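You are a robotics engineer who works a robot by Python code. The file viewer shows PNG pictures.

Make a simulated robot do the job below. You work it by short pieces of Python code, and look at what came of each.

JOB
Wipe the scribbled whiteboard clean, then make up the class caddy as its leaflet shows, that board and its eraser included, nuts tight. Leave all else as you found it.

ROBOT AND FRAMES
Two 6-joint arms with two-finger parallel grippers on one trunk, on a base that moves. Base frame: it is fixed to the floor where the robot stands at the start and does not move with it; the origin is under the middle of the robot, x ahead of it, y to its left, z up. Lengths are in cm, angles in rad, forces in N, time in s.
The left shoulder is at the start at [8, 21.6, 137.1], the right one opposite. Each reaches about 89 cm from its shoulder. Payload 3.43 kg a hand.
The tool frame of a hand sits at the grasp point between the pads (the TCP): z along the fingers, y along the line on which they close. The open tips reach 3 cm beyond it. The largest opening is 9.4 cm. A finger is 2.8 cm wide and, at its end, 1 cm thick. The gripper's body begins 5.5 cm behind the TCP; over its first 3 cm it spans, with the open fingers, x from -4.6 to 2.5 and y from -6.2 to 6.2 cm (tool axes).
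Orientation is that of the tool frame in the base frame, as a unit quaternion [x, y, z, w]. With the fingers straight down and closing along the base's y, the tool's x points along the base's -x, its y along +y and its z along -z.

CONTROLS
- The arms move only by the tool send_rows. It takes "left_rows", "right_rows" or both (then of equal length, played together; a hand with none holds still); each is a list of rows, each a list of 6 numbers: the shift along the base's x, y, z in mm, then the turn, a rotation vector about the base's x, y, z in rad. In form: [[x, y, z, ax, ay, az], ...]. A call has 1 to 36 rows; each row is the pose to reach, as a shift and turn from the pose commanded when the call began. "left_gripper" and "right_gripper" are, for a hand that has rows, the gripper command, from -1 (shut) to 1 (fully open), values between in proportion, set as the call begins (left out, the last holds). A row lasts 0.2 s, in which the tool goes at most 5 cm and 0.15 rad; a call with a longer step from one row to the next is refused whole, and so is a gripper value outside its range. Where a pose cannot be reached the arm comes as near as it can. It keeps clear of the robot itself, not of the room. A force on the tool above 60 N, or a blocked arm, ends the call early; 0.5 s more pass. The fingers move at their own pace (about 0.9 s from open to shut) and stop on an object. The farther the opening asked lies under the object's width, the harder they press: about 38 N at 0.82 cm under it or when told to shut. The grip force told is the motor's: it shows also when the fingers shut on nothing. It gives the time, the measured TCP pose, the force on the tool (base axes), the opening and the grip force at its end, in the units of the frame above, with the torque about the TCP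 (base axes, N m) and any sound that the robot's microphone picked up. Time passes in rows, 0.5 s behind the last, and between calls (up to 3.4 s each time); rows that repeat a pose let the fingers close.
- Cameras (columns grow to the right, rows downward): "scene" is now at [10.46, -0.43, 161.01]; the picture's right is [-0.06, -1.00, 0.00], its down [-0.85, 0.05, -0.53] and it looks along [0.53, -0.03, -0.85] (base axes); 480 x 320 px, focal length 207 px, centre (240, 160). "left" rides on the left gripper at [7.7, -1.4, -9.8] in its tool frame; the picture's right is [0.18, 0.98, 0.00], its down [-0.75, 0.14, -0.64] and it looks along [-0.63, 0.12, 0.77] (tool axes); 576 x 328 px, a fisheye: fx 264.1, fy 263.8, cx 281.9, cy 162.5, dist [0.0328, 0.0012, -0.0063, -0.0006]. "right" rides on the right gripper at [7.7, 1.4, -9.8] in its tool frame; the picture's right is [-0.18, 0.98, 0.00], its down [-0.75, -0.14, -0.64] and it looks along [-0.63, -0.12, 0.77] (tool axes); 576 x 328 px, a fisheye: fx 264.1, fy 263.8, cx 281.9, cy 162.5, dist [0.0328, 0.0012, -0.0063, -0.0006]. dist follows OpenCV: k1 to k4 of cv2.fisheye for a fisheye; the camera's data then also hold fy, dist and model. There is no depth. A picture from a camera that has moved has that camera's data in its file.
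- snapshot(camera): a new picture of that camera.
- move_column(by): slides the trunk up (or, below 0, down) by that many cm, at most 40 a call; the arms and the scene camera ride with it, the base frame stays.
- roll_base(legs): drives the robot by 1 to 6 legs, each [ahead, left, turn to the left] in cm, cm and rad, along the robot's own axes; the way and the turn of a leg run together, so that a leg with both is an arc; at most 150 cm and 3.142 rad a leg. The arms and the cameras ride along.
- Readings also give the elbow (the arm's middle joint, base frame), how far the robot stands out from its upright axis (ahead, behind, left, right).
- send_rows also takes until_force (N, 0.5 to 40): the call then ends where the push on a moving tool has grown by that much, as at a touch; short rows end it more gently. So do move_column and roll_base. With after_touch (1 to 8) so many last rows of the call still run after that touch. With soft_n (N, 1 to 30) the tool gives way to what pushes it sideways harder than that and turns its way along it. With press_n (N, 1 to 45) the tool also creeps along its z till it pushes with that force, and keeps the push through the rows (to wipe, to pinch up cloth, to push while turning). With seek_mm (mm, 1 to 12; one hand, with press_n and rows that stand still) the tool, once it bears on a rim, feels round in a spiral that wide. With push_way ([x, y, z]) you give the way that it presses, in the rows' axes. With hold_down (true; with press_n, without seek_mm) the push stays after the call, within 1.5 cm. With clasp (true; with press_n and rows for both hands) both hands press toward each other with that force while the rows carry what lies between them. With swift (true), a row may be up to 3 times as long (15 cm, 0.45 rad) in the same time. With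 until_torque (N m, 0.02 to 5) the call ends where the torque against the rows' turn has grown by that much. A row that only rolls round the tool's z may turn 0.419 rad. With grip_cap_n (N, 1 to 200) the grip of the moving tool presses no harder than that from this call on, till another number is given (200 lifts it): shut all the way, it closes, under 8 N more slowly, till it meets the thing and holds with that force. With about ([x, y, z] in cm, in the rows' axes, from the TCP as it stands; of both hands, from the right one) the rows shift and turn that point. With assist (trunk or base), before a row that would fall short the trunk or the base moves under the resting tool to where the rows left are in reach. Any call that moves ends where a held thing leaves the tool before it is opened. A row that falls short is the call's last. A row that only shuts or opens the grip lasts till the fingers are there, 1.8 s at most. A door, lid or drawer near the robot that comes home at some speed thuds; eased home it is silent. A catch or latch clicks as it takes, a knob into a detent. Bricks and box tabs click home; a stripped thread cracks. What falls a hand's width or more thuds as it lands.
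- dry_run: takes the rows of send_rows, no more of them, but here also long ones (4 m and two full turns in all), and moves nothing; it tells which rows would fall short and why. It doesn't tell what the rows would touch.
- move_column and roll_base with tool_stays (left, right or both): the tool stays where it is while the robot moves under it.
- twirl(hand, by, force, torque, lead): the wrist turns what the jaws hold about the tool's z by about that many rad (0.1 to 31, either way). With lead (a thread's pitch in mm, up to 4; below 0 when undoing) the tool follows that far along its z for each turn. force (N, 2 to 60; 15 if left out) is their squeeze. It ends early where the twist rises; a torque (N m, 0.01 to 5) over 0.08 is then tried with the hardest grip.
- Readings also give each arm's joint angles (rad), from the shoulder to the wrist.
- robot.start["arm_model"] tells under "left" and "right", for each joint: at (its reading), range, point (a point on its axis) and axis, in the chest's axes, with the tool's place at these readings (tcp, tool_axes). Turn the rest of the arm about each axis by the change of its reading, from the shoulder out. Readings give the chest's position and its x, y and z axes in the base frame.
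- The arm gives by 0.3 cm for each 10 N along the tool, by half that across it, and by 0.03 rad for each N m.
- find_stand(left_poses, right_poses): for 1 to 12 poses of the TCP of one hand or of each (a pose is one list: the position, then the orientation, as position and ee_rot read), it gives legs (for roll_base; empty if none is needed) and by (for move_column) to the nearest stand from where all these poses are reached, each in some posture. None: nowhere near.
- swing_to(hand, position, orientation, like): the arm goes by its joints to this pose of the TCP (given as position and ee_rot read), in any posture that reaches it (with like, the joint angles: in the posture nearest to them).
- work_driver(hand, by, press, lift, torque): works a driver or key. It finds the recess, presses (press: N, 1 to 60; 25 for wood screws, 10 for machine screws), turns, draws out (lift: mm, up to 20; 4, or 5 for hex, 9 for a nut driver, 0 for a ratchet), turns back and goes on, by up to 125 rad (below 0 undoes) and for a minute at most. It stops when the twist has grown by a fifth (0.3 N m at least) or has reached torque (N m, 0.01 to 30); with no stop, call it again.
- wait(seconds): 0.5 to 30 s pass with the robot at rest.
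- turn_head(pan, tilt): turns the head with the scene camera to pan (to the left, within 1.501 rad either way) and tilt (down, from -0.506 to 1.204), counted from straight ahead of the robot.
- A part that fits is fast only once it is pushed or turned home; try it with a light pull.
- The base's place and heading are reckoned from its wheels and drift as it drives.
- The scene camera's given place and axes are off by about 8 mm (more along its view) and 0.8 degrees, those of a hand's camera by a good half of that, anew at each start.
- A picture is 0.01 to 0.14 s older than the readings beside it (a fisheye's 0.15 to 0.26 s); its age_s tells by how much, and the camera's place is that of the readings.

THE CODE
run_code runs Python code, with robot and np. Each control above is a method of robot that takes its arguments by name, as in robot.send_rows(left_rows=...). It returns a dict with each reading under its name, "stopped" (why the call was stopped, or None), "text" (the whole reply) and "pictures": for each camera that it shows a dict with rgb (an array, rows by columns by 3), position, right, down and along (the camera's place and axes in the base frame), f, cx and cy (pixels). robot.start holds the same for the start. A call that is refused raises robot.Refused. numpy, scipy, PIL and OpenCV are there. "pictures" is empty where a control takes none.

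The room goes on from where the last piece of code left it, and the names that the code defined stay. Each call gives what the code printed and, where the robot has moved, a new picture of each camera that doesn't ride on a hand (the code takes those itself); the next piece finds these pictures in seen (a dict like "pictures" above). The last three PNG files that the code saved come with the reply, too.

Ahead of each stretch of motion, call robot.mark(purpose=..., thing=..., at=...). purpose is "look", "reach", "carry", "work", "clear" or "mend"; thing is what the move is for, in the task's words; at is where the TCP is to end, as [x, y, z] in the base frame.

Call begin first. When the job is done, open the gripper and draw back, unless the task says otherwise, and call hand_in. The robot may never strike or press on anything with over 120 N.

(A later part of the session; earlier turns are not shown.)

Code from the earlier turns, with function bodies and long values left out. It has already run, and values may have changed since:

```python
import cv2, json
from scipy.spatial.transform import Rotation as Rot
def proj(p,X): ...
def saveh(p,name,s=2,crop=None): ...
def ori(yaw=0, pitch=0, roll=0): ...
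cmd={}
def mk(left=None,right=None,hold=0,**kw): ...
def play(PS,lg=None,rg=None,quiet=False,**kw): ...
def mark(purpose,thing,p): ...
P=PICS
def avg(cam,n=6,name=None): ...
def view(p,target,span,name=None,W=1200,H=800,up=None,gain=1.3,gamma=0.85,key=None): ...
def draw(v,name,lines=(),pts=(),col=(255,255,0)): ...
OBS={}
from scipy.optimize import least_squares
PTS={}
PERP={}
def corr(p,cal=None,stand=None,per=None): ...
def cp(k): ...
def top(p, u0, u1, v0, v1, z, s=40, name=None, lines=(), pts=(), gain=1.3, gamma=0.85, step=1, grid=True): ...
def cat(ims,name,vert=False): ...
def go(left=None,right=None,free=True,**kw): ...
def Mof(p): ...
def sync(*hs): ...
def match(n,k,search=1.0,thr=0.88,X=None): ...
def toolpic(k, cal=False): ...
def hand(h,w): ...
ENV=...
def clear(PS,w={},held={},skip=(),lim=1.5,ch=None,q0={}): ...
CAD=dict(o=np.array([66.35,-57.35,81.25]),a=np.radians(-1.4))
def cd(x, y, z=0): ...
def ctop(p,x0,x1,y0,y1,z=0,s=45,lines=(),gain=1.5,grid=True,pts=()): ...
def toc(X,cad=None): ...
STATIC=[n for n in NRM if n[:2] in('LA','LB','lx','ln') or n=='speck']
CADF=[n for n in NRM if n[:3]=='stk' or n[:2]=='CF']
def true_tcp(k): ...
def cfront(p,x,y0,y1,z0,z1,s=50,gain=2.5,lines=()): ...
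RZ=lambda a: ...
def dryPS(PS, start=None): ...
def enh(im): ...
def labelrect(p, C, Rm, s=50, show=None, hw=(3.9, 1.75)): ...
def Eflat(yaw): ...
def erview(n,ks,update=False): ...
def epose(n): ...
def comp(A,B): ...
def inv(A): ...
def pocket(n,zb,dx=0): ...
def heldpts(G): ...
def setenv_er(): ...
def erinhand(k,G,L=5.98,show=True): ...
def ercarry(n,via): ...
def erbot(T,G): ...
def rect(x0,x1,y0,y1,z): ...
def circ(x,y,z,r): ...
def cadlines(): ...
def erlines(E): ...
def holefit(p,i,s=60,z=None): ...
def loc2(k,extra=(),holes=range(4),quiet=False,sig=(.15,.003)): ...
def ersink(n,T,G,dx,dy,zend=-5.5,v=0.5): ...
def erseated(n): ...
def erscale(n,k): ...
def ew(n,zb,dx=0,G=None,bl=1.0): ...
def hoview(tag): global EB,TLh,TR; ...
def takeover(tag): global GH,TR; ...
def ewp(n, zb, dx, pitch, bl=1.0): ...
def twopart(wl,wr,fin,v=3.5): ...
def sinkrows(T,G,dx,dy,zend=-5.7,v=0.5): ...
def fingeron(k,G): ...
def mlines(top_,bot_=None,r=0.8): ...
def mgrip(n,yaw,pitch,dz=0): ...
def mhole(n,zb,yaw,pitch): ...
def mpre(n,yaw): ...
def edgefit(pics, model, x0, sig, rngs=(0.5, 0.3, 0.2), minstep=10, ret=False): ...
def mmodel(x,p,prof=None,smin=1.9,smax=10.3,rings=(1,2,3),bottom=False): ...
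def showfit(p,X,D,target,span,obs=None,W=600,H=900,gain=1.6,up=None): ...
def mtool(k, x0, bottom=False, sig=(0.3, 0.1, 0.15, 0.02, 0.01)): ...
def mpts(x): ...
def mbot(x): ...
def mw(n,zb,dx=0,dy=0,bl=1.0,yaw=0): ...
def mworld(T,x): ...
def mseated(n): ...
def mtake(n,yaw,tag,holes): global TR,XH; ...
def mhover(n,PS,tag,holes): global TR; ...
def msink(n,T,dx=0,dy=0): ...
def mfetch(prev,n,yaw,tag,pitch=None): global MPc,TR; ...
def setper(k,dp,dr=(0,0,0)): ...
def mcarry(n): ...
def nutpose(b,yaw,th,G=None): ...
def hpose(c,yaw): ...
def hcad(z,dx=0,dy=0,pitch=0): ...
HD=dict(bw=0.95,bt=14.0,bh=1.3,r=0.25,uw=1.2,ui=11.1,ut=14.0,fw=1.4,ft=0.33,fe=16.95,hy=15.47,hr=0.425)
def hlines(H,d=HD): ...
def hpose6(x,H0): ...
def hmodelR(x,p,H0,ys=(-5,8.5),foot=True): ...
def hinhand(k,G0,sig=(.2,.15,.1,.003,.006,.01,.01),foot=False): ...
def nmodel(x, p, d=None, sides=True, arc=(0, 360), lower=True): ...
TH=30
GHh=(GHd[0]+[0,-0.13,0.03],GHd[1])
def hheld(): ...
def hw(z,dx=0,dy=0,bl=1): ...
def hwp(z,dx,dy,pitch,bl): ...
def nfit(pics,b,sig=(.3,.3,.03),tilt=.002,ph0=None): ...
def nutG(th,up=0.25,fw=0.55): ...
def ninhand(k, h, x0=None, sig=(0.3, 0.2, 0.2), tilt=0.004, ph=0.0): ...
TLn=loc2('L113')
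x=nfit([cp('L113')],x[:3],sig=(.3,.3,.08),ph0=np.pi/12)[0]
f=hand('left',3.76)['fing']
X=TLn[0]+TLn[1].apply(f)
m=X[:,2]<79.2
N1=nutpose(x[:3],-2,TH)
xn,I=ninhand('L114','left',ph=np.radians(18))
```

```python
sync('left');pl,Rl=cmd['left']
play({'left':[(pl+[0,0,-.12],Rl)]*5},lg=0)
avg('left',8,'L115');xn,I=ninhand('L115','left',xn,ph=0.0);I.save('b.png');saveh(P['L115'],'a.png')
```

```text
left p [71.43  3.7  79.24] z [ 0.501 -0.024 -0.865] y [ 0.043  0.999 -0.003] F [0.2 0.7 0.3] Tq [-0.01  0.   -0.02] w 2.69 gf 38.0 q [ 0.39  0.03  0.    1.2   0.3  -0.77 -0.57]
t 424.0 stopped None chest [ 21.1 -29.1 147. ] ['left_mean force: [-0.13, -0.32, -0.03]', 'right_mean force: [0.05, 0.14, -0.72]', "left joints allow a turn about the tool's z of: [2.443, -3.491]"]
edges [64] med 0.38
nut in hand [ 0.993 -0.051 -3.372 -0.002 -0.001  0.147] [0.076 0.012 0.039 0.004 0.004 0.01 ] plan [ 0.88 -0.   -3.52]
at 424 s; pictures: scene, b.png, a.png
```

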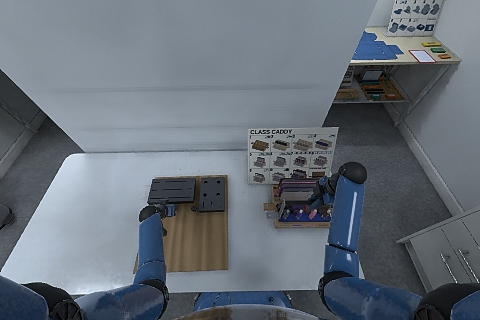

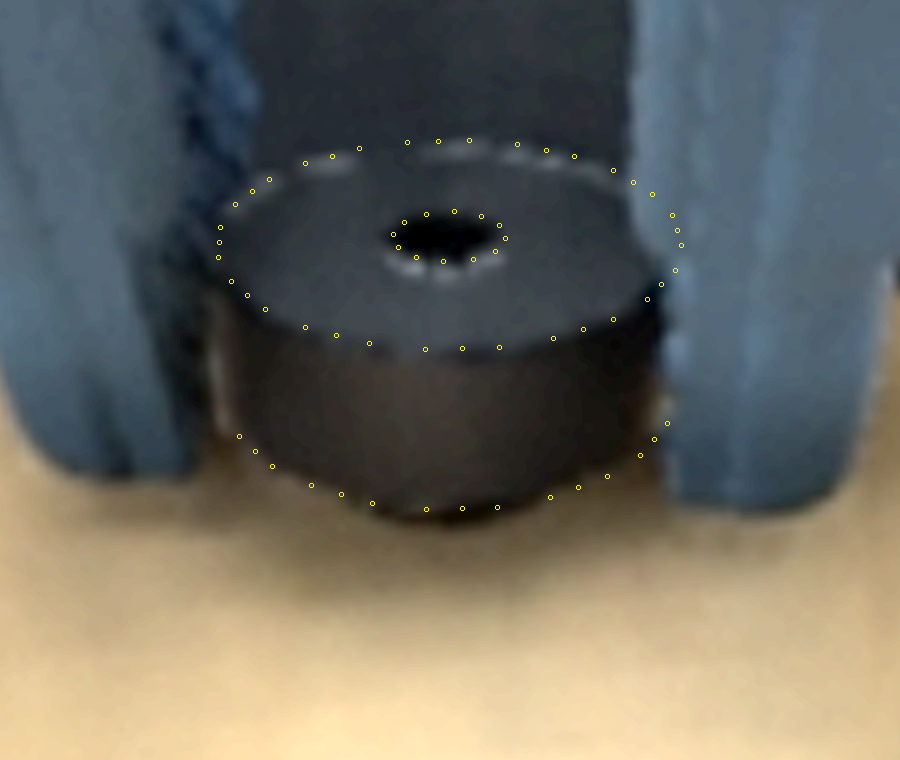

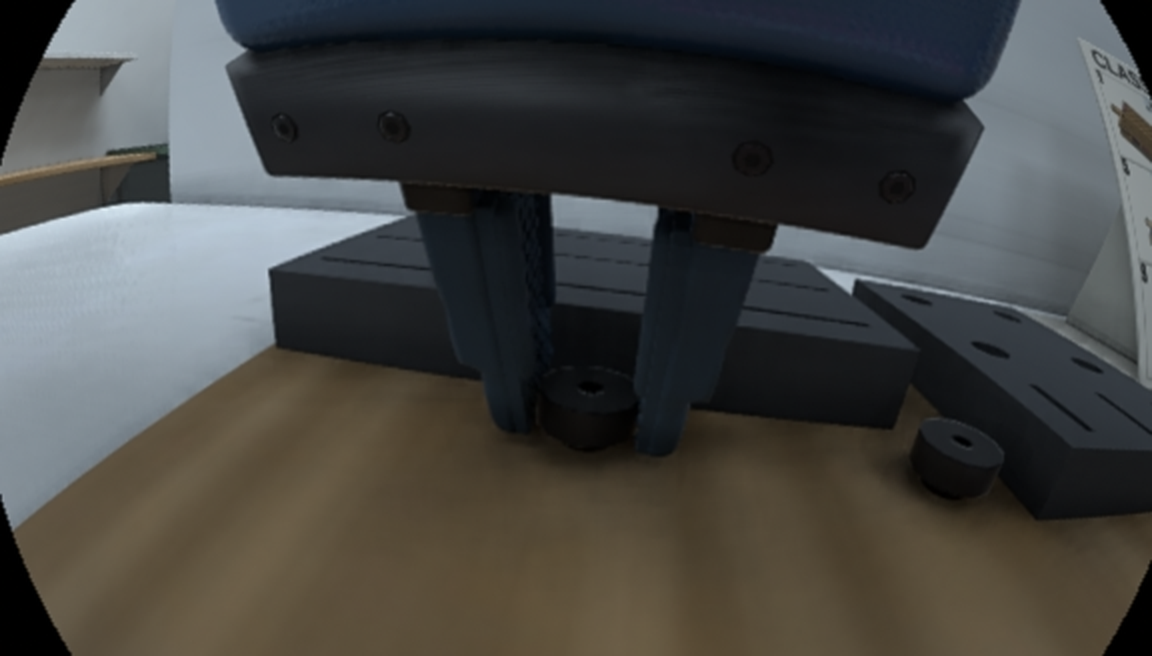

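```python
NG={'left':(-np.array([1.0,0,-3.38]),ori(0,TH))}
def sethandle(H):
    for nm,c_,h_ in (('HupL',(0,11.25,7),(1.2,.16,7.05)),('HupR',(0,-11.25,7),(1.2,.16,7.05)),('Hbar',(0,0,13.45),(.85,11.2,.65)),('HfL',(0,14.05,.17),(1.4,2.9,.17)),('HfR',(0,-14.05,.17),(1.4,2.9,.17))):
        ENV[nm]=(H[0]+H[1].apply(c_),np.array(h_),H[1].as_matrix())
sethandle(hcad(2.3,-5.3))
sync('left');pl,Rl=cmd['left'];OB=nutpose(cd(2.5,24.5,3.8),-25,TH,NG['left']);OB=(OB[0]-[.25,.1,0],OB[1])
PS=mk([(pl+[-1,0,5.5],Rl,2.5),(np.array([69,-15,88.]),ori(-15,TH),5),OB],None,v=3.5)
clear(PS,lim=2.5)
if dryPS(PS):
    mark('carry','first nut',OB[0]);play(PS)
    avg('left',8,'L116');avg('right',6,'R116');TLn=loc2('L116');TR=loc2('R116');saveh(P['L116'],'a.png')
    Hh=comp(TR,inv(GHh));print(toc(Hh[0]),(Rot.from_euler('z',-CAD['a'])*Hh[1]).as_rotvec().round(4))
    v=view(cp('L116'),cd(0,12,5),26,W=1400,H=1100,gain=2,up=np.array([0,0,1.]));draw(v,'b',hlines(Hh)+[(l,'red') for l in cadlines()])
```

```text
14 rows; near: {('left', 'fing', 'table'): (1.89, 0), ('left', 'fing', 'tray'): (1.24, 0), ('left', 'fing', 'brack'): (1.0, 0)} | IK trouble: [] | q end {'left': [-0.57, 0.02, 0.0, 1.52, -0.09, -1.02, 0.19]}
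dry: every row is in reach
left p [ 68.87 -32.38  88.61] z [ 0.453 -0.205 -0.868] y [0.415 0.91  0.002] F [-0.3  0.9  0.7] Tq [-0.01 -0.01  0.04] w 2.69 gf 37.6 q [-0.57  0.03  0.    1.52 -0.1  -1.03  0.2 ]
t 427.4 stopped None chest [ 21.1 -29.1 147. ] ["left joints allow a turn about the tool's z of: [3.142, -2.793]"]
L116 pts 5 + 0 med 0.26 near res [] dpos [ 0.17  0.05 -0.01] drot [ 0.002 -0.     0.001]
R116 pts 33 + 0 med 0.17 near res [] dpos [0.29 0.11 0.02] drot [ 0.    -0.001 -0.002]
[[-2.075 -0.249  1.982]] [ 0.     0.002 -0.006]
at 427 s; pictures: scene, a.png, b.png
```

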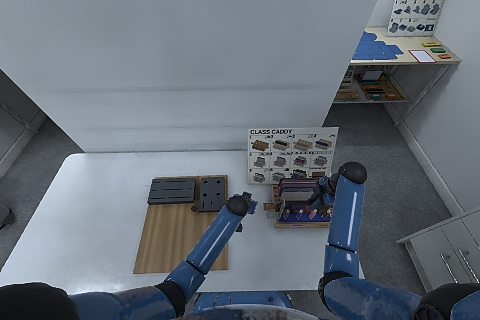

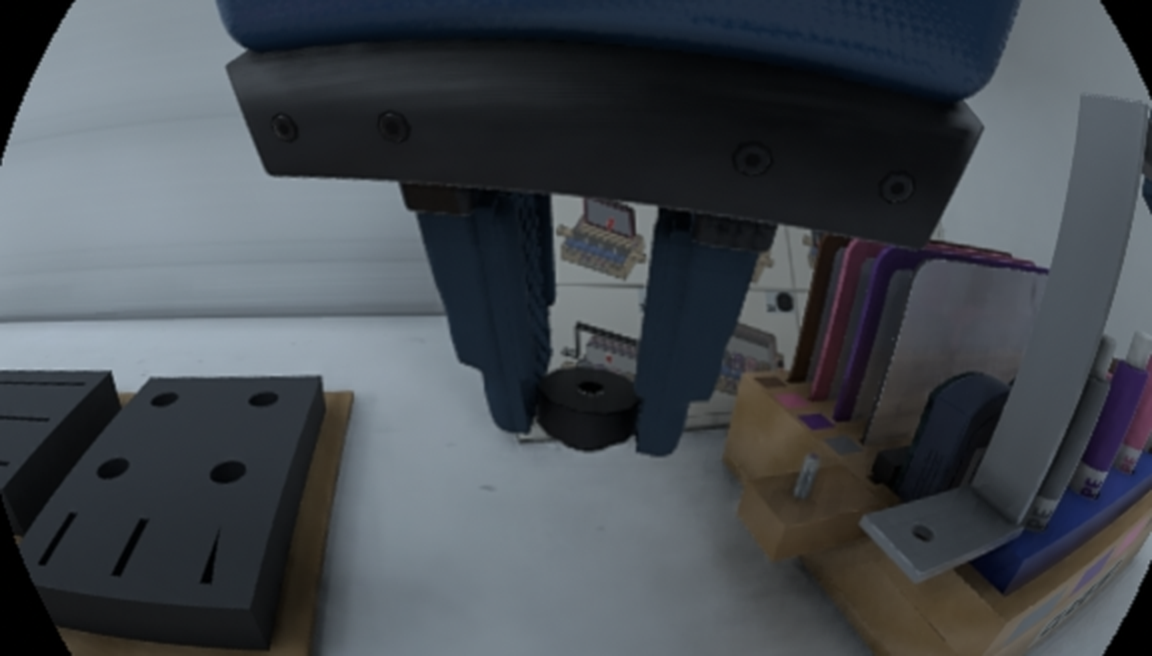

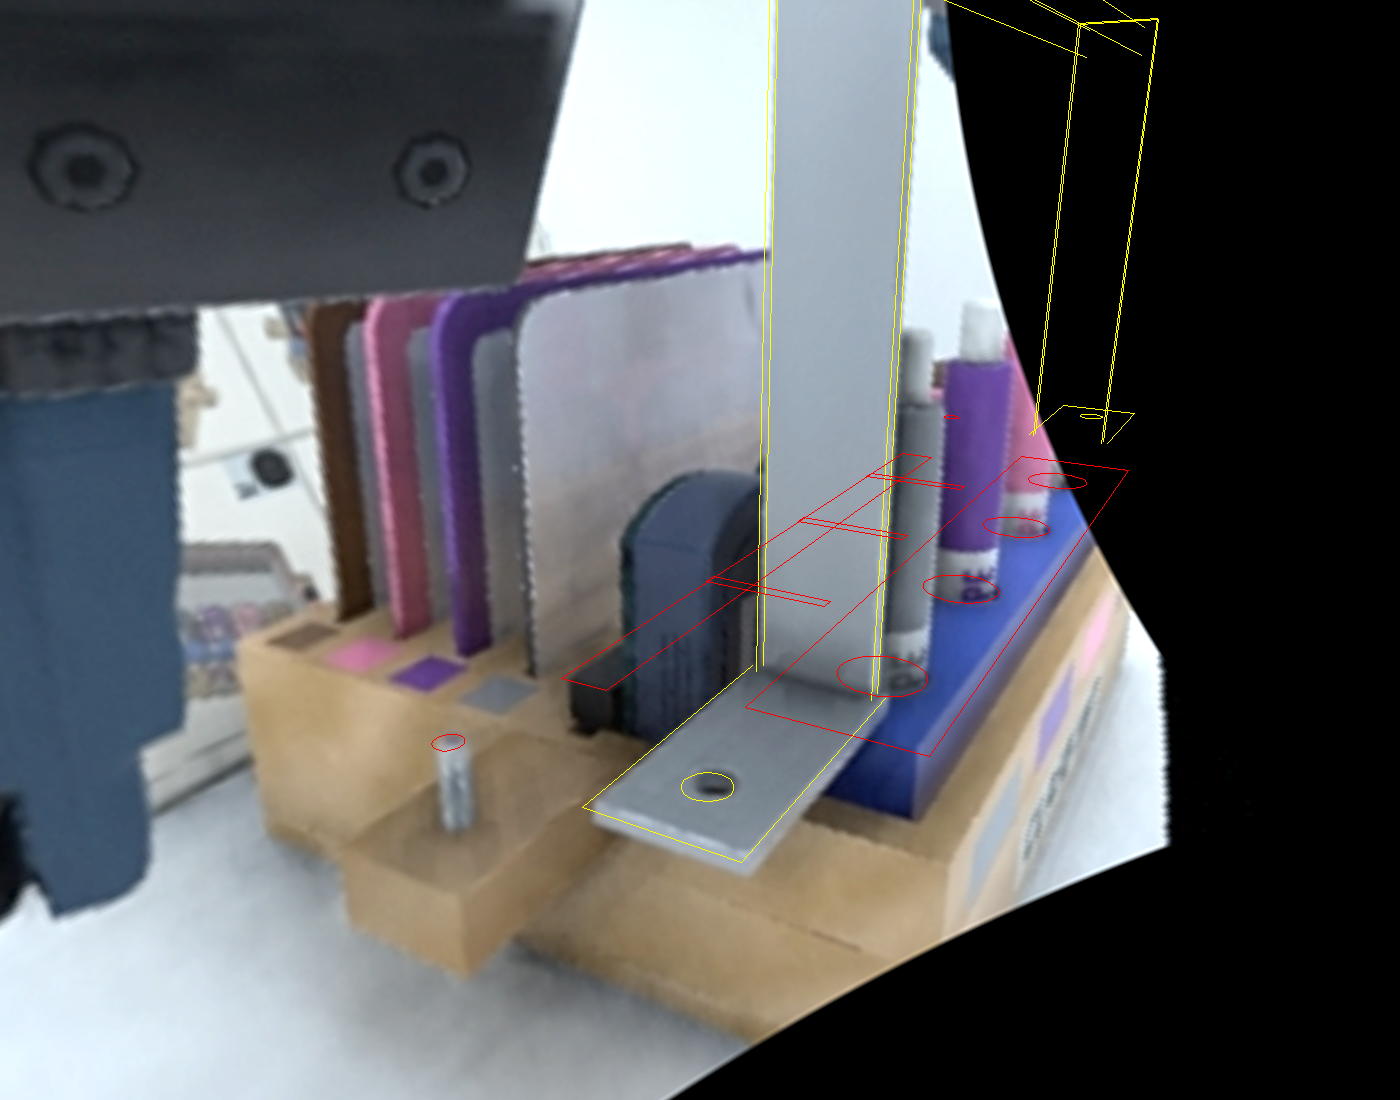

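```python
def studmodel(x,p,sy,z0=0.2,z1=1.3,ear=True):
    # x: stud x,y, radius, ear front x, back x, end y, top z
    c=cd(x[0],x[1],0);v=p['position']-c;v[2]=0;v/=np.linalg.norm(v);l=np.array([-v[1],v[0],0]);X=[];D=[]
    for z in np.linspace(z0,z1,7):
        for s in (1,-1): X.append(c+[0,0,z]+s*x[2]*l);D.append(l*.8)
    if ear:
        ex=cd(1,0)-cd(0,0);ey=cd(0,1)-cd(0,0)
        for y in np.linspace(13,16.6,6):
            X+=[cd(x[3],sy*y,x[6]),cd(x[4],sy*y,x[6])];D+=[ex*1.3,ex*1.3]
        for xx in np.linspace(2.2,4.6,6): X.append(cd(xx,x[5],x[6]));D.append(ey)
    return np.array(X),np.array(D)
STUD={}
for sy,ks in ((1,('R77','R103','R102','R98','R99','R94','R95','R69','R71','R107','R81')),(-1,('R76','R85','R84','R94','R95','R107','R106','R81','R77'))):
    for k in ks:
        if k in ('R69','R71','R95','R99','R103','R107'): loc2(k,quiet=True)
    pics=[cp(k) for k in ks]
    x,sd=edgefit(pics,lambda x,p:studmodel(x,p,sy),[3.38,15.45*sy,.29,1.8,5.0,17.3*sy,0],[.2,.2,.03,.3,.3,.3,.05],rngs=(.3,.2,.15),minstep=5);print(sy,x.round(3),sd.round(3));STUD[sy]=x
    cat([showfit(p,*studmodel(x,p,sy),cd(3.38,15.2*sy,.5),6,W=380,H=330,gain=1.6,up=np.array([0,0,1.])) for p in pics[:5]],'a' if sy>0 else 'b')
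```

```text
edges [30, 31, 29, 32, 32, 28, 23, 31, 30, 25, 19] med 0.32
1 [ 3.279 15.441  0.177  1.886  4.872 17.093 -0.048] [0.017 0.013 0.006 0.013 0.017 0.011 0.015]
edges [31, 18, 7, 29, 29, 29, 31, 27, 26] med 0.54
-1 [  3.172 -15.342   0.062   1.854   4.839 -17.135   0.002] [0.013 0.009 0.007 0.019 0.015 0.02  0.027]
at 427 s; pictures: a.png, b.png
```

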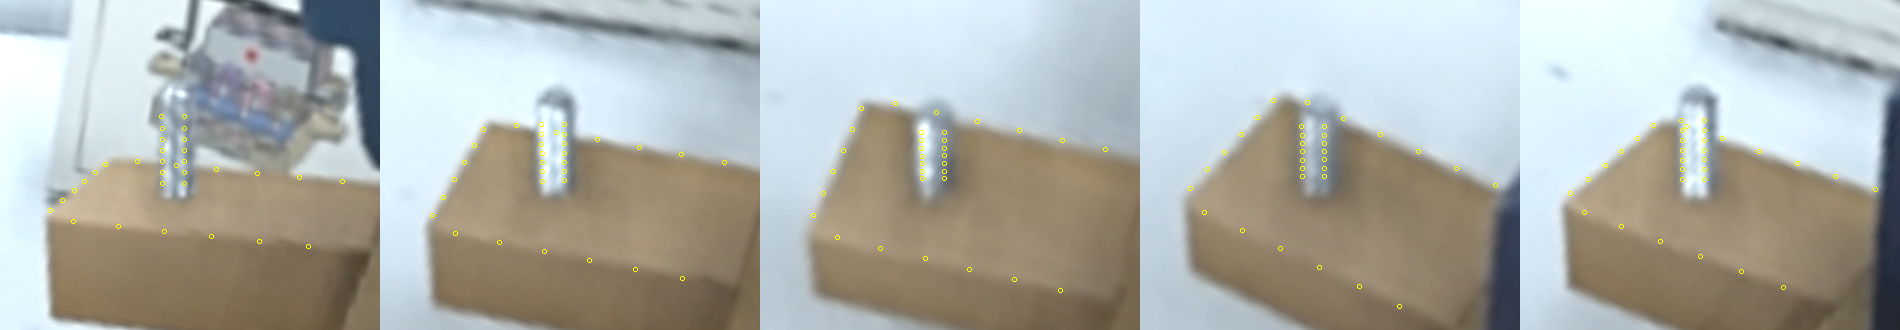

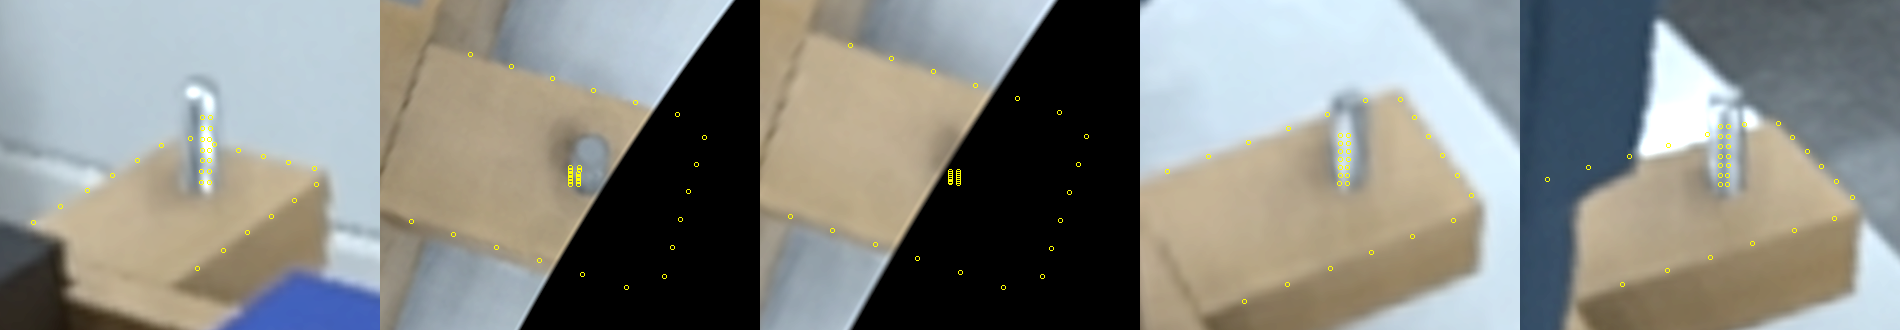

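```python
def measedges(p,X,D,rng,minstep=5):
    im=p['rgb'].astype(np.float32);H,W=im.shape[:2];t=np.linspace(-1,1,31);o=[]
    for i in range(len(X)):
        a,b=proj(p,np.array([X[i]-D[i]*rng,X[i]+D[i]*rng]));L=np.linalg.norm(b-a);d=(b-a)/L
        if len(D[i])==3 and T_ is not None and T_[i] is not None:
            e=np.diff(proj(p,np.array([X[i]-T_[i]*.1,X[i]+T_[i]*.1])),axis=0)[0];e/=np.linalg.norm(e);n=np.array([-e[1],e[0]]);L*=abs(n@d);d=n
        L=max(L,5.0);c=proj(p,X[i])[0];uv=(c+t[:,None]*d*L/2)
        if uv.min()<2 or uv[:,0].max()>W-3 or uv[:,1].max()>H-3: continue
        uv=uv.astype(np.float32);col=cv2.remap(im,uv[None,:,0],uv[None,:,1],cv2.INTER_CUBIC)[0]
        g=np.linalg.norm(np.diff(col,axis=0),axis=1)/(L/30);j=g.argmax()
        if j<2 or j>27 or g[j]<minstep: continue
        m=np.clip(g-.55*g[j],0,None)*(np.abs(np.arange(30)-j)*L/30<1.6);o.append((i,c+d*(m*(t[1:]+t[:-1])/2).sum()/m.sum()*L/2,d))
    return o
def segs(S,n=6):
    # segments (A,B,search direction) -> points, directions, tangents
    X=[];D=[];T=[]
    for A,B,d in S:
        A,B=np.array(A,float),np.array(B,float)
        for t in np.linspace(0,1,n): X.append(A+(B-A)*t);D.append(np.array(d,float));T.append((B-A)/np.linalg.norm(B-A))
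    return np.array(X),np.array(D),T
def earsegs(sy,top=True):
    x0,x1,ye=(1.885,4.872,17.09) if sy>0 else (1.855,4.84,-17.135);ex=cd(1,0)-cd(0,0);ey=cd(0,1)-cd(0,0);ez=np.array([0,0,1.]);z=-0.03
    S=[(cd(x0,sy*12.8,z),cd(x0,sy*16.8,z),ex),(cd(x0+.2,ye,z),cd(x1-.2,ye,z),ey),(cd(x0,ye,-.3),cd(x0,ye,-1.3),ex-sy*ey*0),(cd(x1,ye,-.2),cd(x1,ye,-1.2),ex)]
    if top: S.append((cd(x1,sy*13,z),cd(x1,sy*16.8,z),ex))
    return S
def loc3(k,S,extra=(),sig=(.15,.003),x0=None,minstep=2.5):
    global T_
    p=P[k];x=PERP.get(k,np.zeros(6)).copy();X,D,T_=segs(S)
    for rng in (.25,.15,.12):
        PERP[k]=x
        ob=[(PTS[n],m,0.7) for n in STATIC+CADF if n in PTS and len(OBS[n])>=3 for m in [match(n,k)] if m]+list(extra);e=measedges(cp(k),X,D,rng,minstep);idx=[a[0] for a in e]
        rb=lambda r:np.sign(r)*np.sqrt(2*np.log1p(r*r/2))
        def f(x,parts=False):
            q=corr(p,per=x);r1=((proj(q,np.array([o[0] for o in ob]))-np.array([o[1] for o in ob]))/np.array([o[2] for o in ob])[:,None]).ravel() if ob else np.zeros(0)
            r2=((proj(q,X[idx])-np.array([a[1] for a in e]))*np.array([a[2] for a in e])).sum(1)/0.5
            return (r1,r2) if parts else np.r_[rb(r1),rb(r2),x[:3]/sig[0],x[3:]/sig[1]]
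        x=least_squares(f,x,x_scale=np.r_[[.1]*3,[.002]*3]).x
    PERP[k]=x;M=Mof(corr(p));print(k,'pts',len(ob),'edges',len(e),'med',[np.median(np.abs(r)).round(2) for r in f(x,True) if len(r)],'dpos',(M@x[:3]).round(2),'drot',(M@x[3:]).round(4));return true_tcp(k)
def footmodel(x,p,H0,sy=1,hole=True,upr=True):
    H=hpose6(x,H0);d=HD;X=[];D=[]
    for y in np.linspace(12.2,16.6,7): X+=[(-d['fw'],sy*y,0.02),(d['fw'],sy*y,d['ft'])];D+=[(1,0,1),(1,0,-1)]
    for xx in np.linspace(-1.1,1.1,6): X.append((xx,sy*d['fe'],0.02));D.append((0,sy*.7,-.7))
    if hole:
        for t in np.linspace(0,2*np.pi,12,endpoint=False): X.append((d['hr']*np.cos(t),sy*d['hy']+d['hr']*np.sin(t),d['ft']));D.append((np.cos(t)*.7,np.sin(t)*.7,0))
    if upr:
        for z in np.linspace(1.2,13.5,12): X+=[(d['uw'],sy*11.4,z),(-d['uw'],sy*11.1,z)];D+=[(1,0,0),(1,0,0)]
        for xx in np.linspace(-1,1,5): X.append((xx,sy*11.4,d['ut']));D.append((0,0,1))
    return H[0]+H[1].apply(X),H[1].apply(D)
TLn=loc3('L116',earsegs(1,False))
x,sd=edgefit([cp('L116')],lambda x,p:footmodel(x,p,Hh),np.zeros(6),[.2,.2,.2,.005,.008,.003],rngs=(.25,.15,.12),minstep=3);print(x.round(3),sd.round(3))
H2=hpose6(x,Hh);print('holes by left cam',[toc(H2[0]+H2[1].apply([0,s*15.47,0]))[0].round(2) for s in (1,-1)],'by right cam',[toc(Hh[0]+Hh[1].apply([0,s*15.47,0]))[0].round(2) for s in (1,-1)])
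X,D=footmodel(x,cp('L116'),Hh);showfit(cp('L116'),np.r_[X,segs(earsegs(1))[0],circ(3.38,15.45,0,.29),circ(3.38,15.45,1.7,.29)],D,cd(.5,14,2.5),13,W=1500,H=1100,gain=2,up=np.array([0,0,1.])).save('a.png')
```

```text
L116 pts 5 edges 23 med [np.float64(0.28), np.float64(0.58)] dpos [0.26 0.05 0.01] drot [0.001 0.001 0.002]
edges [57] med 0.33
[ 0.111 -0.151 -0.03   0.002  0.002  0.001] [0.04  0.04  0.045 0.004 0.003 0.003]
holes by left cam [array([-1.88, 15.07,  2.  ]), array([ -2.04, -15.87,   1.91])] by right cam [array([-1.98, 15.22,  1.99]), array([ -2.17, -15.72,   1.98])]
at 427 s; pictures: a.png
```

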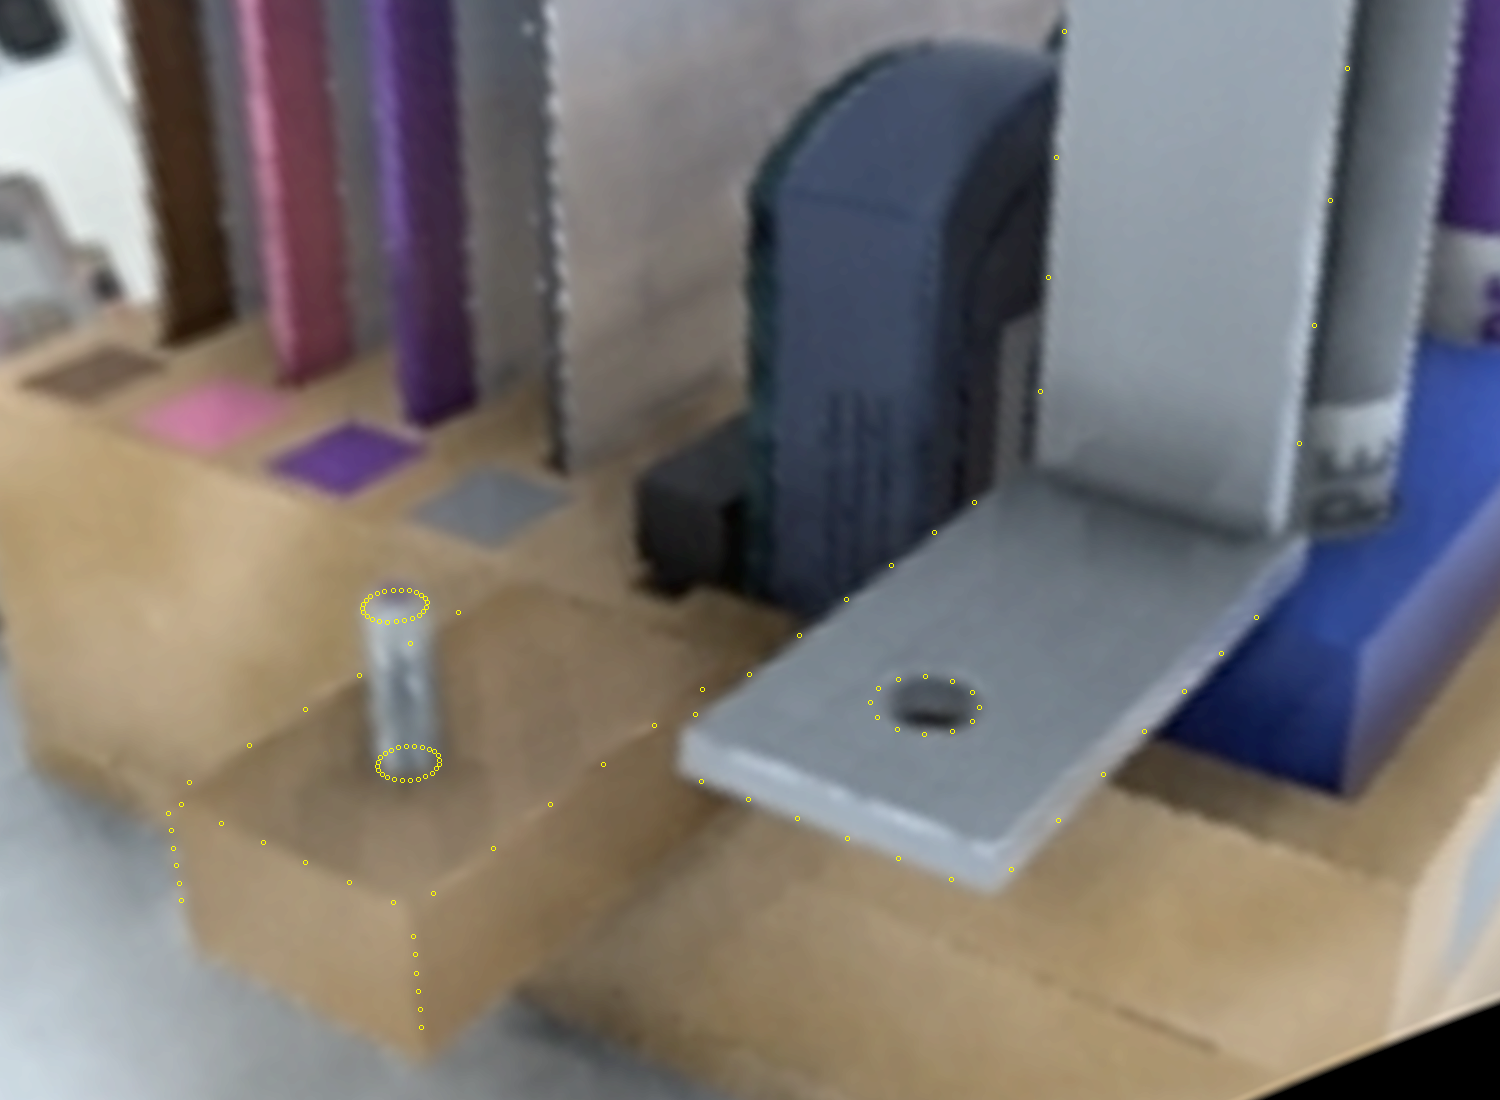

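```python
def hmove(T,H,d,yaw=0,roll=0):
    # turn about the handle's centre, then shift (caddy axes)
    Q=Rot.from_rotvec(RZ(CAD['a'])@np.array([roll,0,yaw]));return (H[0]+Q.apply(T[0]-H[0])+cd(*d)-cd(0,0,0),Q*T[1])
cmd['right']=TR;mark('carry','handle',hw(0)[0])
A=hmove(TR,Hh,(0.5,0.32,0.2),0.005);B=hmove(TR,Hh,(5.38,0.32,0.3),0.005);C_=hmove(TR,Hh,(5.38,0.32,0.0),0.005)
go(None,[(*A,.2),(*B,.1),C_],free=False,v=0.8,until_force=2.5)
def hcheck(tag):
    global TR,TLn,Hh,H2
    avg('left',8,'L'+tag);avg('right',6,'R'+tag);PERP['L'+tag]=PERP['L116'].copy();TR=loc2('R'+tag);Hh=comp(TR,inv(GHh))
    S=earsegs(1,False);TLn=loc3('L'+tag,S[1:] if True else S)
    x,sd=edgefit([cp('L'+tag)],lambda x,p:footmodel(x,p,Hh),np.array([.1,-.12,0,0,0,0]),[.15,.15,.1,.005,.008,.003],rngs=(.2,.15,.12),minstep=3);print(x.round(3))
    H2=hpose6(x,Hh);print('holes by left cam',[toc(H2[0]+H2[1].apply([0,s*15.47,0]))[0].round(2) for s in (1,-1)],'by right cam',[toc(Hh[0]+Hh[1].apply([0,s*15.47,0]))[0].round(2) for s in (1,-1)])
    X,D=footmodel(x,cp('L'+tag),Hh);showfit(cp('L'+tag),np.r_[X,segs(earsegs(1))[0],circ(3.38,15.45,0,.29)[::2],circ(3.38,15.45,1.7,.29)[::2]],D,cd(3,14,1.8),9,W=1300,H=1100,gain=2.2,up=np.array([0,0,1.])).save('a.png')
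hcheck('117');avg('scene',8,'S117');loc2('S117');cat([ctop(cp('S117'),-3,9,-21,-8,2.2,50,lines=[[toc(X)[0] for X in l] for l in hlines(Hh)[4:6]],grid=False)],'b')
```

```text
right p [ 65.84 -57.56  98.28] z [-0.003  0.262 -0.965] y [-1.     0.026  0.011] F [-0.1 -0.2 -1.3] Tq [0.02 0.04 0.03] w 1.73 gf 37.9 q [ 0.28  0.12  0.    1.78  0.27 -1.97 -1.76]
t 429.1 stopped stopped in row 5 (right hand): the force on the tool changed by as much as was asked; the commanded pose now lies on the row's line, as far along as the tool got chest [ 21.1 -29.1 147. ] ["right joints allow a turn about the tool's z of: [4.712, -1.222]", "stopped in row 5 (right hand): the force on the tool changed by as much as was asked; the commanded pose now lies on the row's line, as far along as the tool got"]
R117 pts 36 + 0 med 0.16 near res [] dpos [ 0.23  0.16 -0.05] drot [-0.001  0.     0.   ]
L117 pts 5 edges 18 med [np.float64(0.39), np.float64(0.32)] dpos [ 0.27  0.1  -0.  ] drot [ 0.002 -0.     0.001]
edges [59] med 0.34
[-0.081 -0.238 -0.063 -0.001  0.01   0.002]
holes by left cam [array([-0.84, 15.34,  2.16]), array([ -0.82, -15.6 ,   2.18])] by right cam [array([-0.73, 15.58,  2.24]), array([ -0.77, -15.36,   2.22])]
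S117 pts 46 + 0 med 0.06 near res [] dpos [0.06 0.03 0.02] drot [ 0.001 -0.002  0.001]
at 429 s; pictures: scene, a.png, b.png
```

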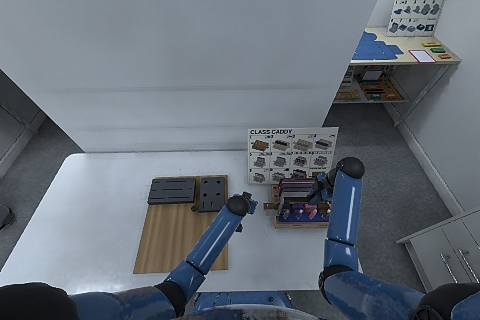

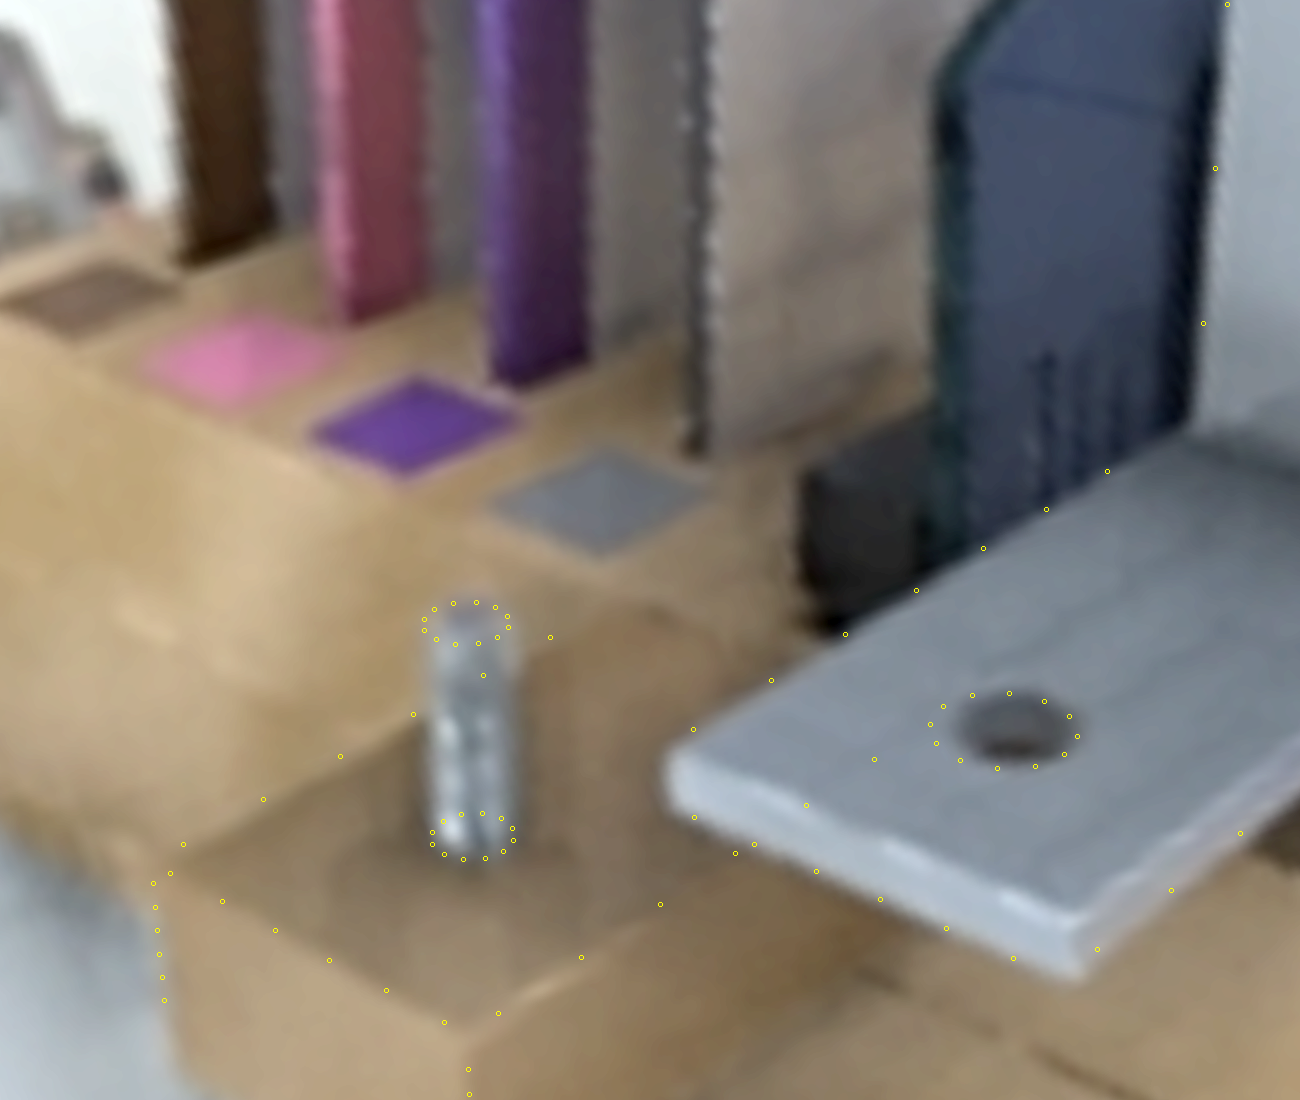

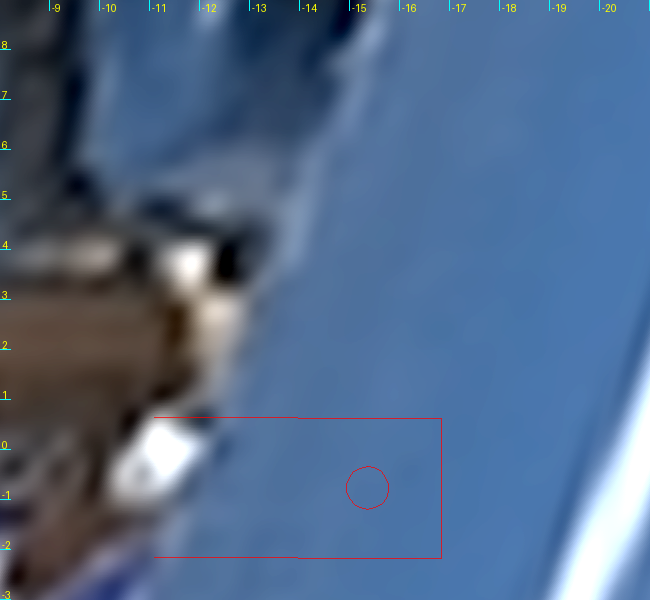

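```python
for k in ('R108','R106','R102','R94'): loc2(k,quiet=True,holes=())
cat([cfront(cp(k),0.3,-12.5,12.5,0.5,6.5,75,gain=2.2) for k in ('R108','R107','R102')],'a',True)
saveh(P['L117'],'b.png')
```

```text
at 429 s; pictures: a.png, b.png
```

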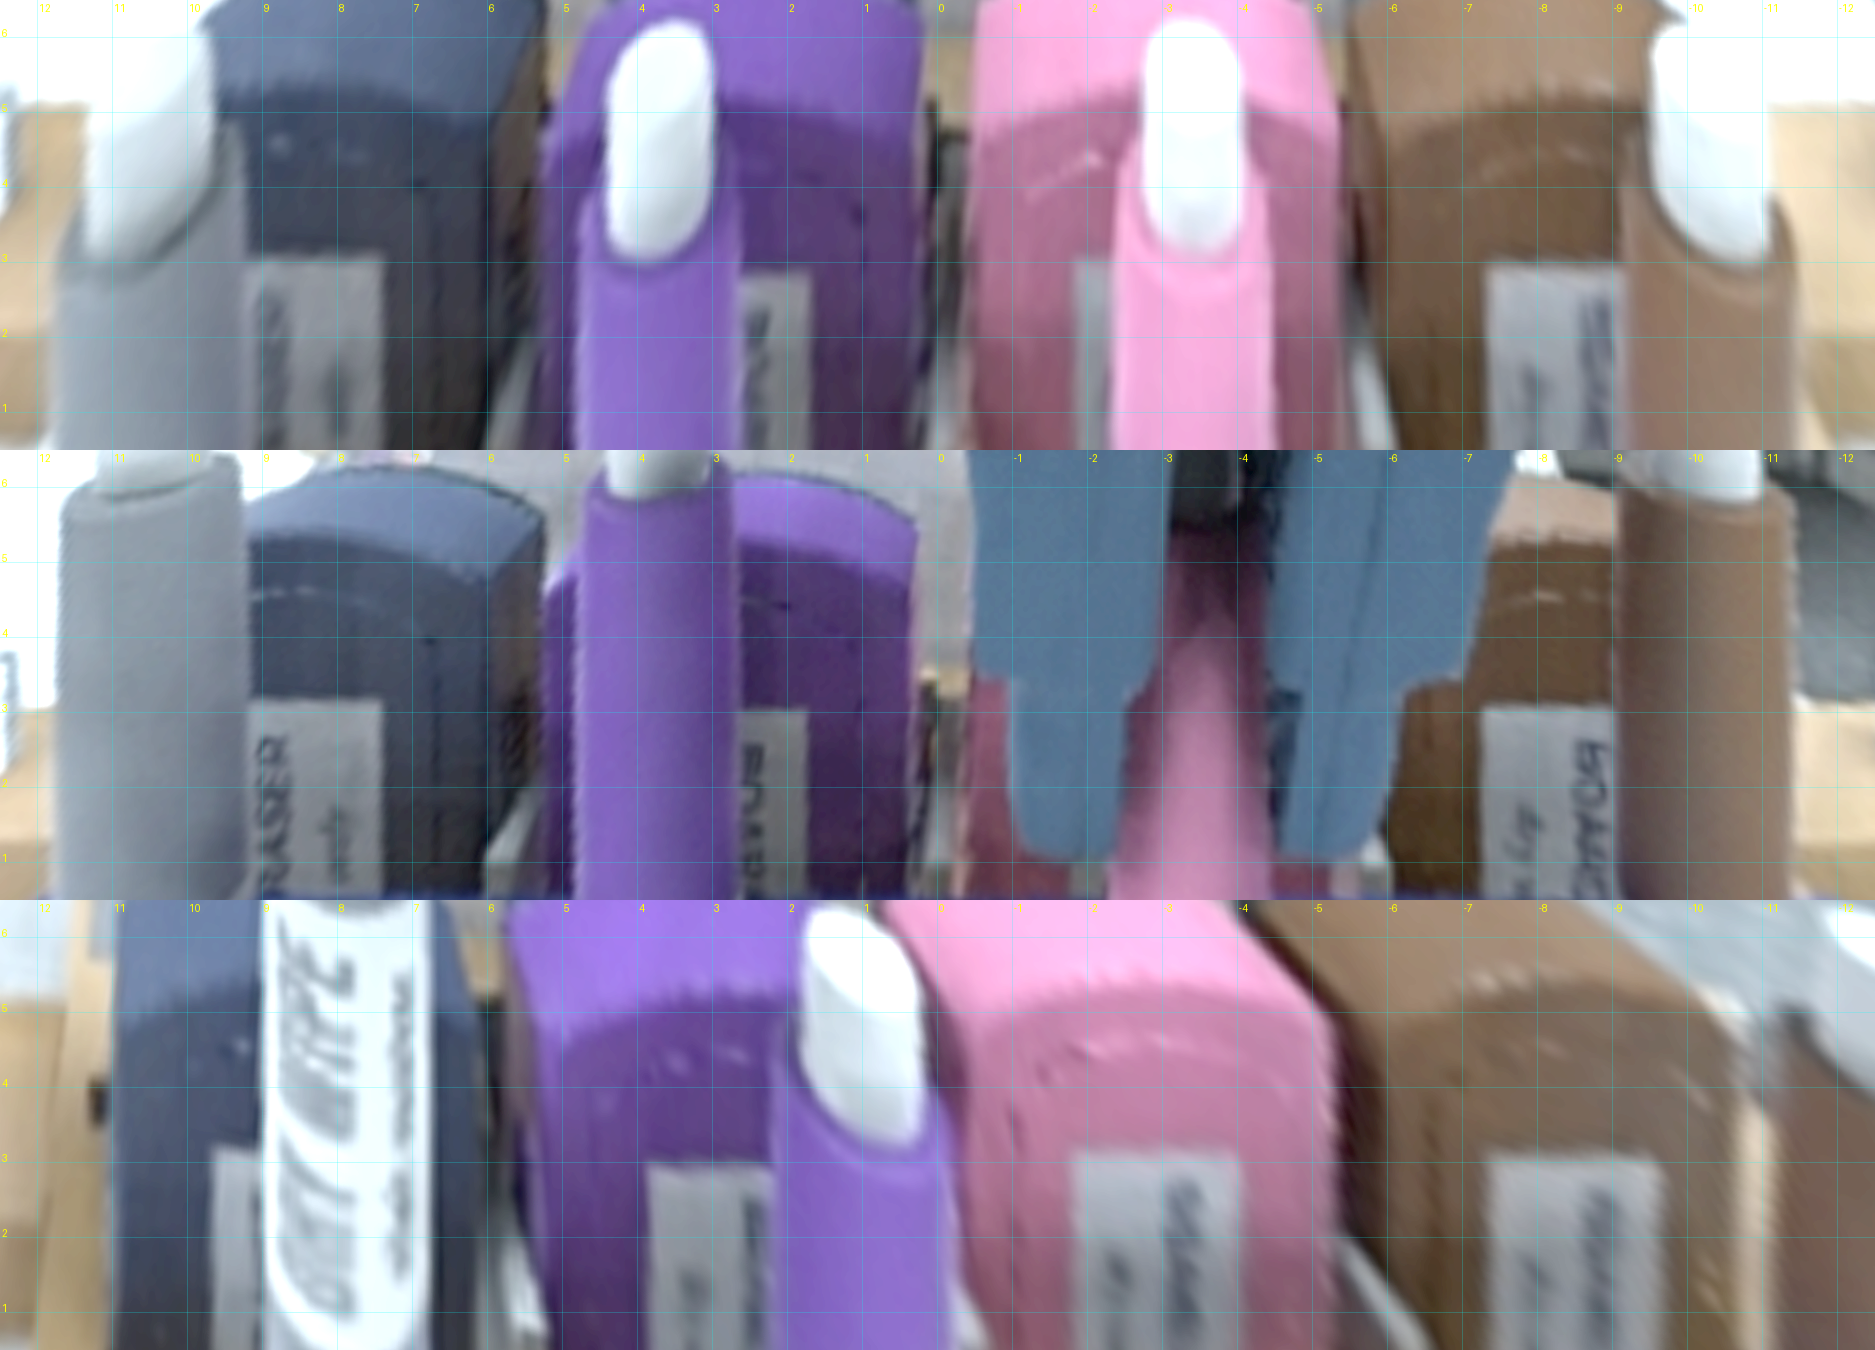

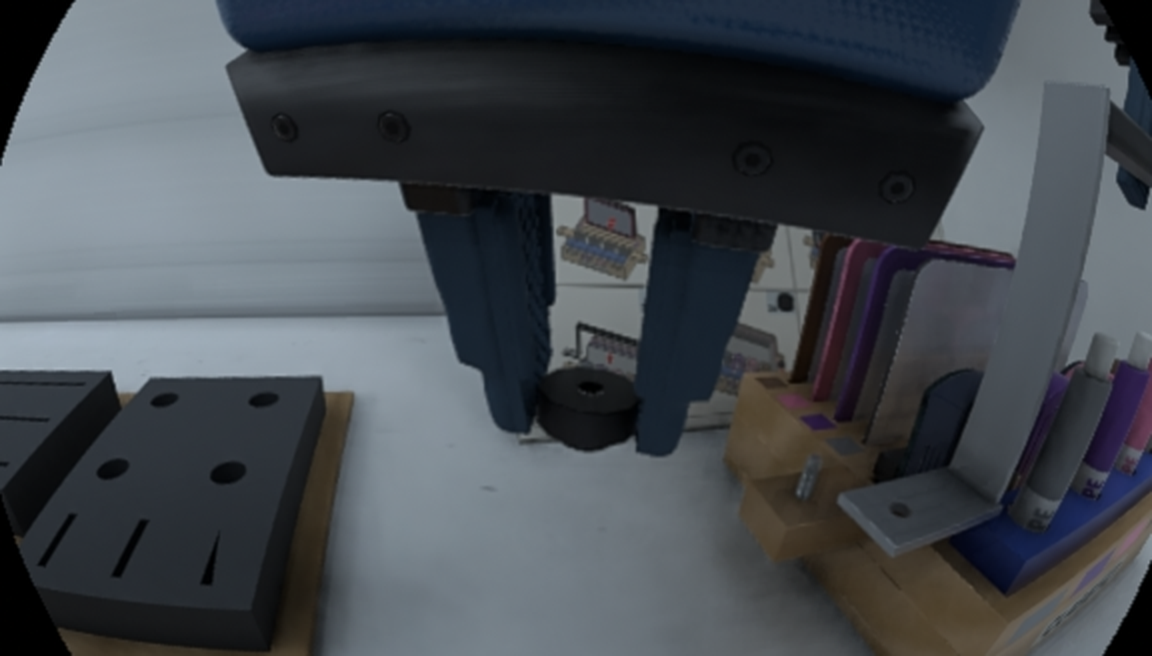

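```python
GHh=(GHh[0]+[0,0.2,0],GHh[1]);Hh=comp(TR,inv(GHh));cmd['right']=TR;c0=toc(Hh[0])[0];print(c0,(Rot.from_euler('z',-CAD['a'])*Hh[1]).as_rotvec().round(4))
def hto(x,y,z): T=comp(hcad(z,x-3.38,y),GHh);return T
mark('mend','handle',hw(0)[0])
go(None,[(*hto(-1.1,0.0,2.25),.1),(*hto(-0.9,0.1,2.25),.1),(*hto(3.3,0.08,2.3),.1),hto(3.33,0.02,2.0)],free=False,v=0.7,until_force=2.5)
def hcheck(tag,x0=(.05,-.03,0,0,0,0)):
    global TR,TLn,Hh,H2
    avg('left',8,'L'+tag);avg('right',6,'R'+tag);PERP['L'+tag]=PERP['L116'].copy();TR=loc2('R'+tag);Hh=comp(TR,inv(GHh))
    S=earsegs(1,False);TLn=loc3('L'+tag,S[1:])
    x,sd=edgefit([cp('L'+tag)],lambda x,p:footmodel(x,p,Hh),np.array(x0,float),[.15,.15,.1,.005,.008,.003],rngs=(.2,.15,.12),minstep=3);print(x.round(3))
    H2=hpose6(x,Hh);print('holes by left cam',[toc(H2[0]+H2[1].apply([0,s*15.47,0]))[0].round(2) for s in (1,-1)],'by right cam',[toc(Hh[0]+Hh[1].apply([0,s*15.47,0]))[0].round(2) for s in (1,-1)])
    X,D=footmodel(x,cp('L'+tag),Hh);showfit(cp('L'+tag),np.r_[X,segs(earsegs(1))[0],circ(3.38,15.45,0,.29)[::2],circ(3.38,15.45,1.7,.29)[::2]],D,cd(3,14,1.8),9,W=1300,H=1100,gain=2.2,up=np.array([0,0,1.])).save('a.png')
hcheck('118');saveh(P['L118'],'b.png')
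```

```text
[-0.751 -0.092  2.23 ] [ 0.001  0.009 -0.001]
right p [ 65.83 -57.32  98.24] z [ 0.011  0.261 -0.965] y [-1.     0.024 -0.005] F [ 0.3 -0.  -1.4] Tq [0.02 0.02 0.  ] w 1.73 gf 38.1 q [ 0.28  0.12  0.    1.78  0.28 -1.96 -1.76]
t 430.5 stopped stopped in row 4 (right hand): the force on the tool changed by as much as was asked; the commanded pose now lies on the row's line, as far along as the tool got chest [ 21.1 -29.1 147. ] ["right joints allow a turn about the tool's z of: [4.712, -1.222]", "stopped in row 4 (right hand): the force on the tool changed by as much as was asked; the commanded pose now lies on the row's line, as far along as the tool got"]
R118 pts 35 + 0 med 0.16 near res [] dpos [0.31 0.11 0.01] drot [-0.001 -0.001 -0.001]
L118 pts 6 edges 18 med [np.float64(0.47), np.float64(0.37)] dpos [0.28 0.08 0.01] drot [0.003 0.    0.001]
edges [59] med 0.31
[-0.094 -0.011 -0.044 -0.004  0.011  0.003]
holes by left cam [array([-0.55, 15.53,  2.12]), array([ -0.43, -15.41,   2.17])] by right cam [array([-0.41, 15.54,  2.22]), array([ -0.38, -15.4 ,   2.16])]
at 430 s; pictures: scene, a.png, b.png
```

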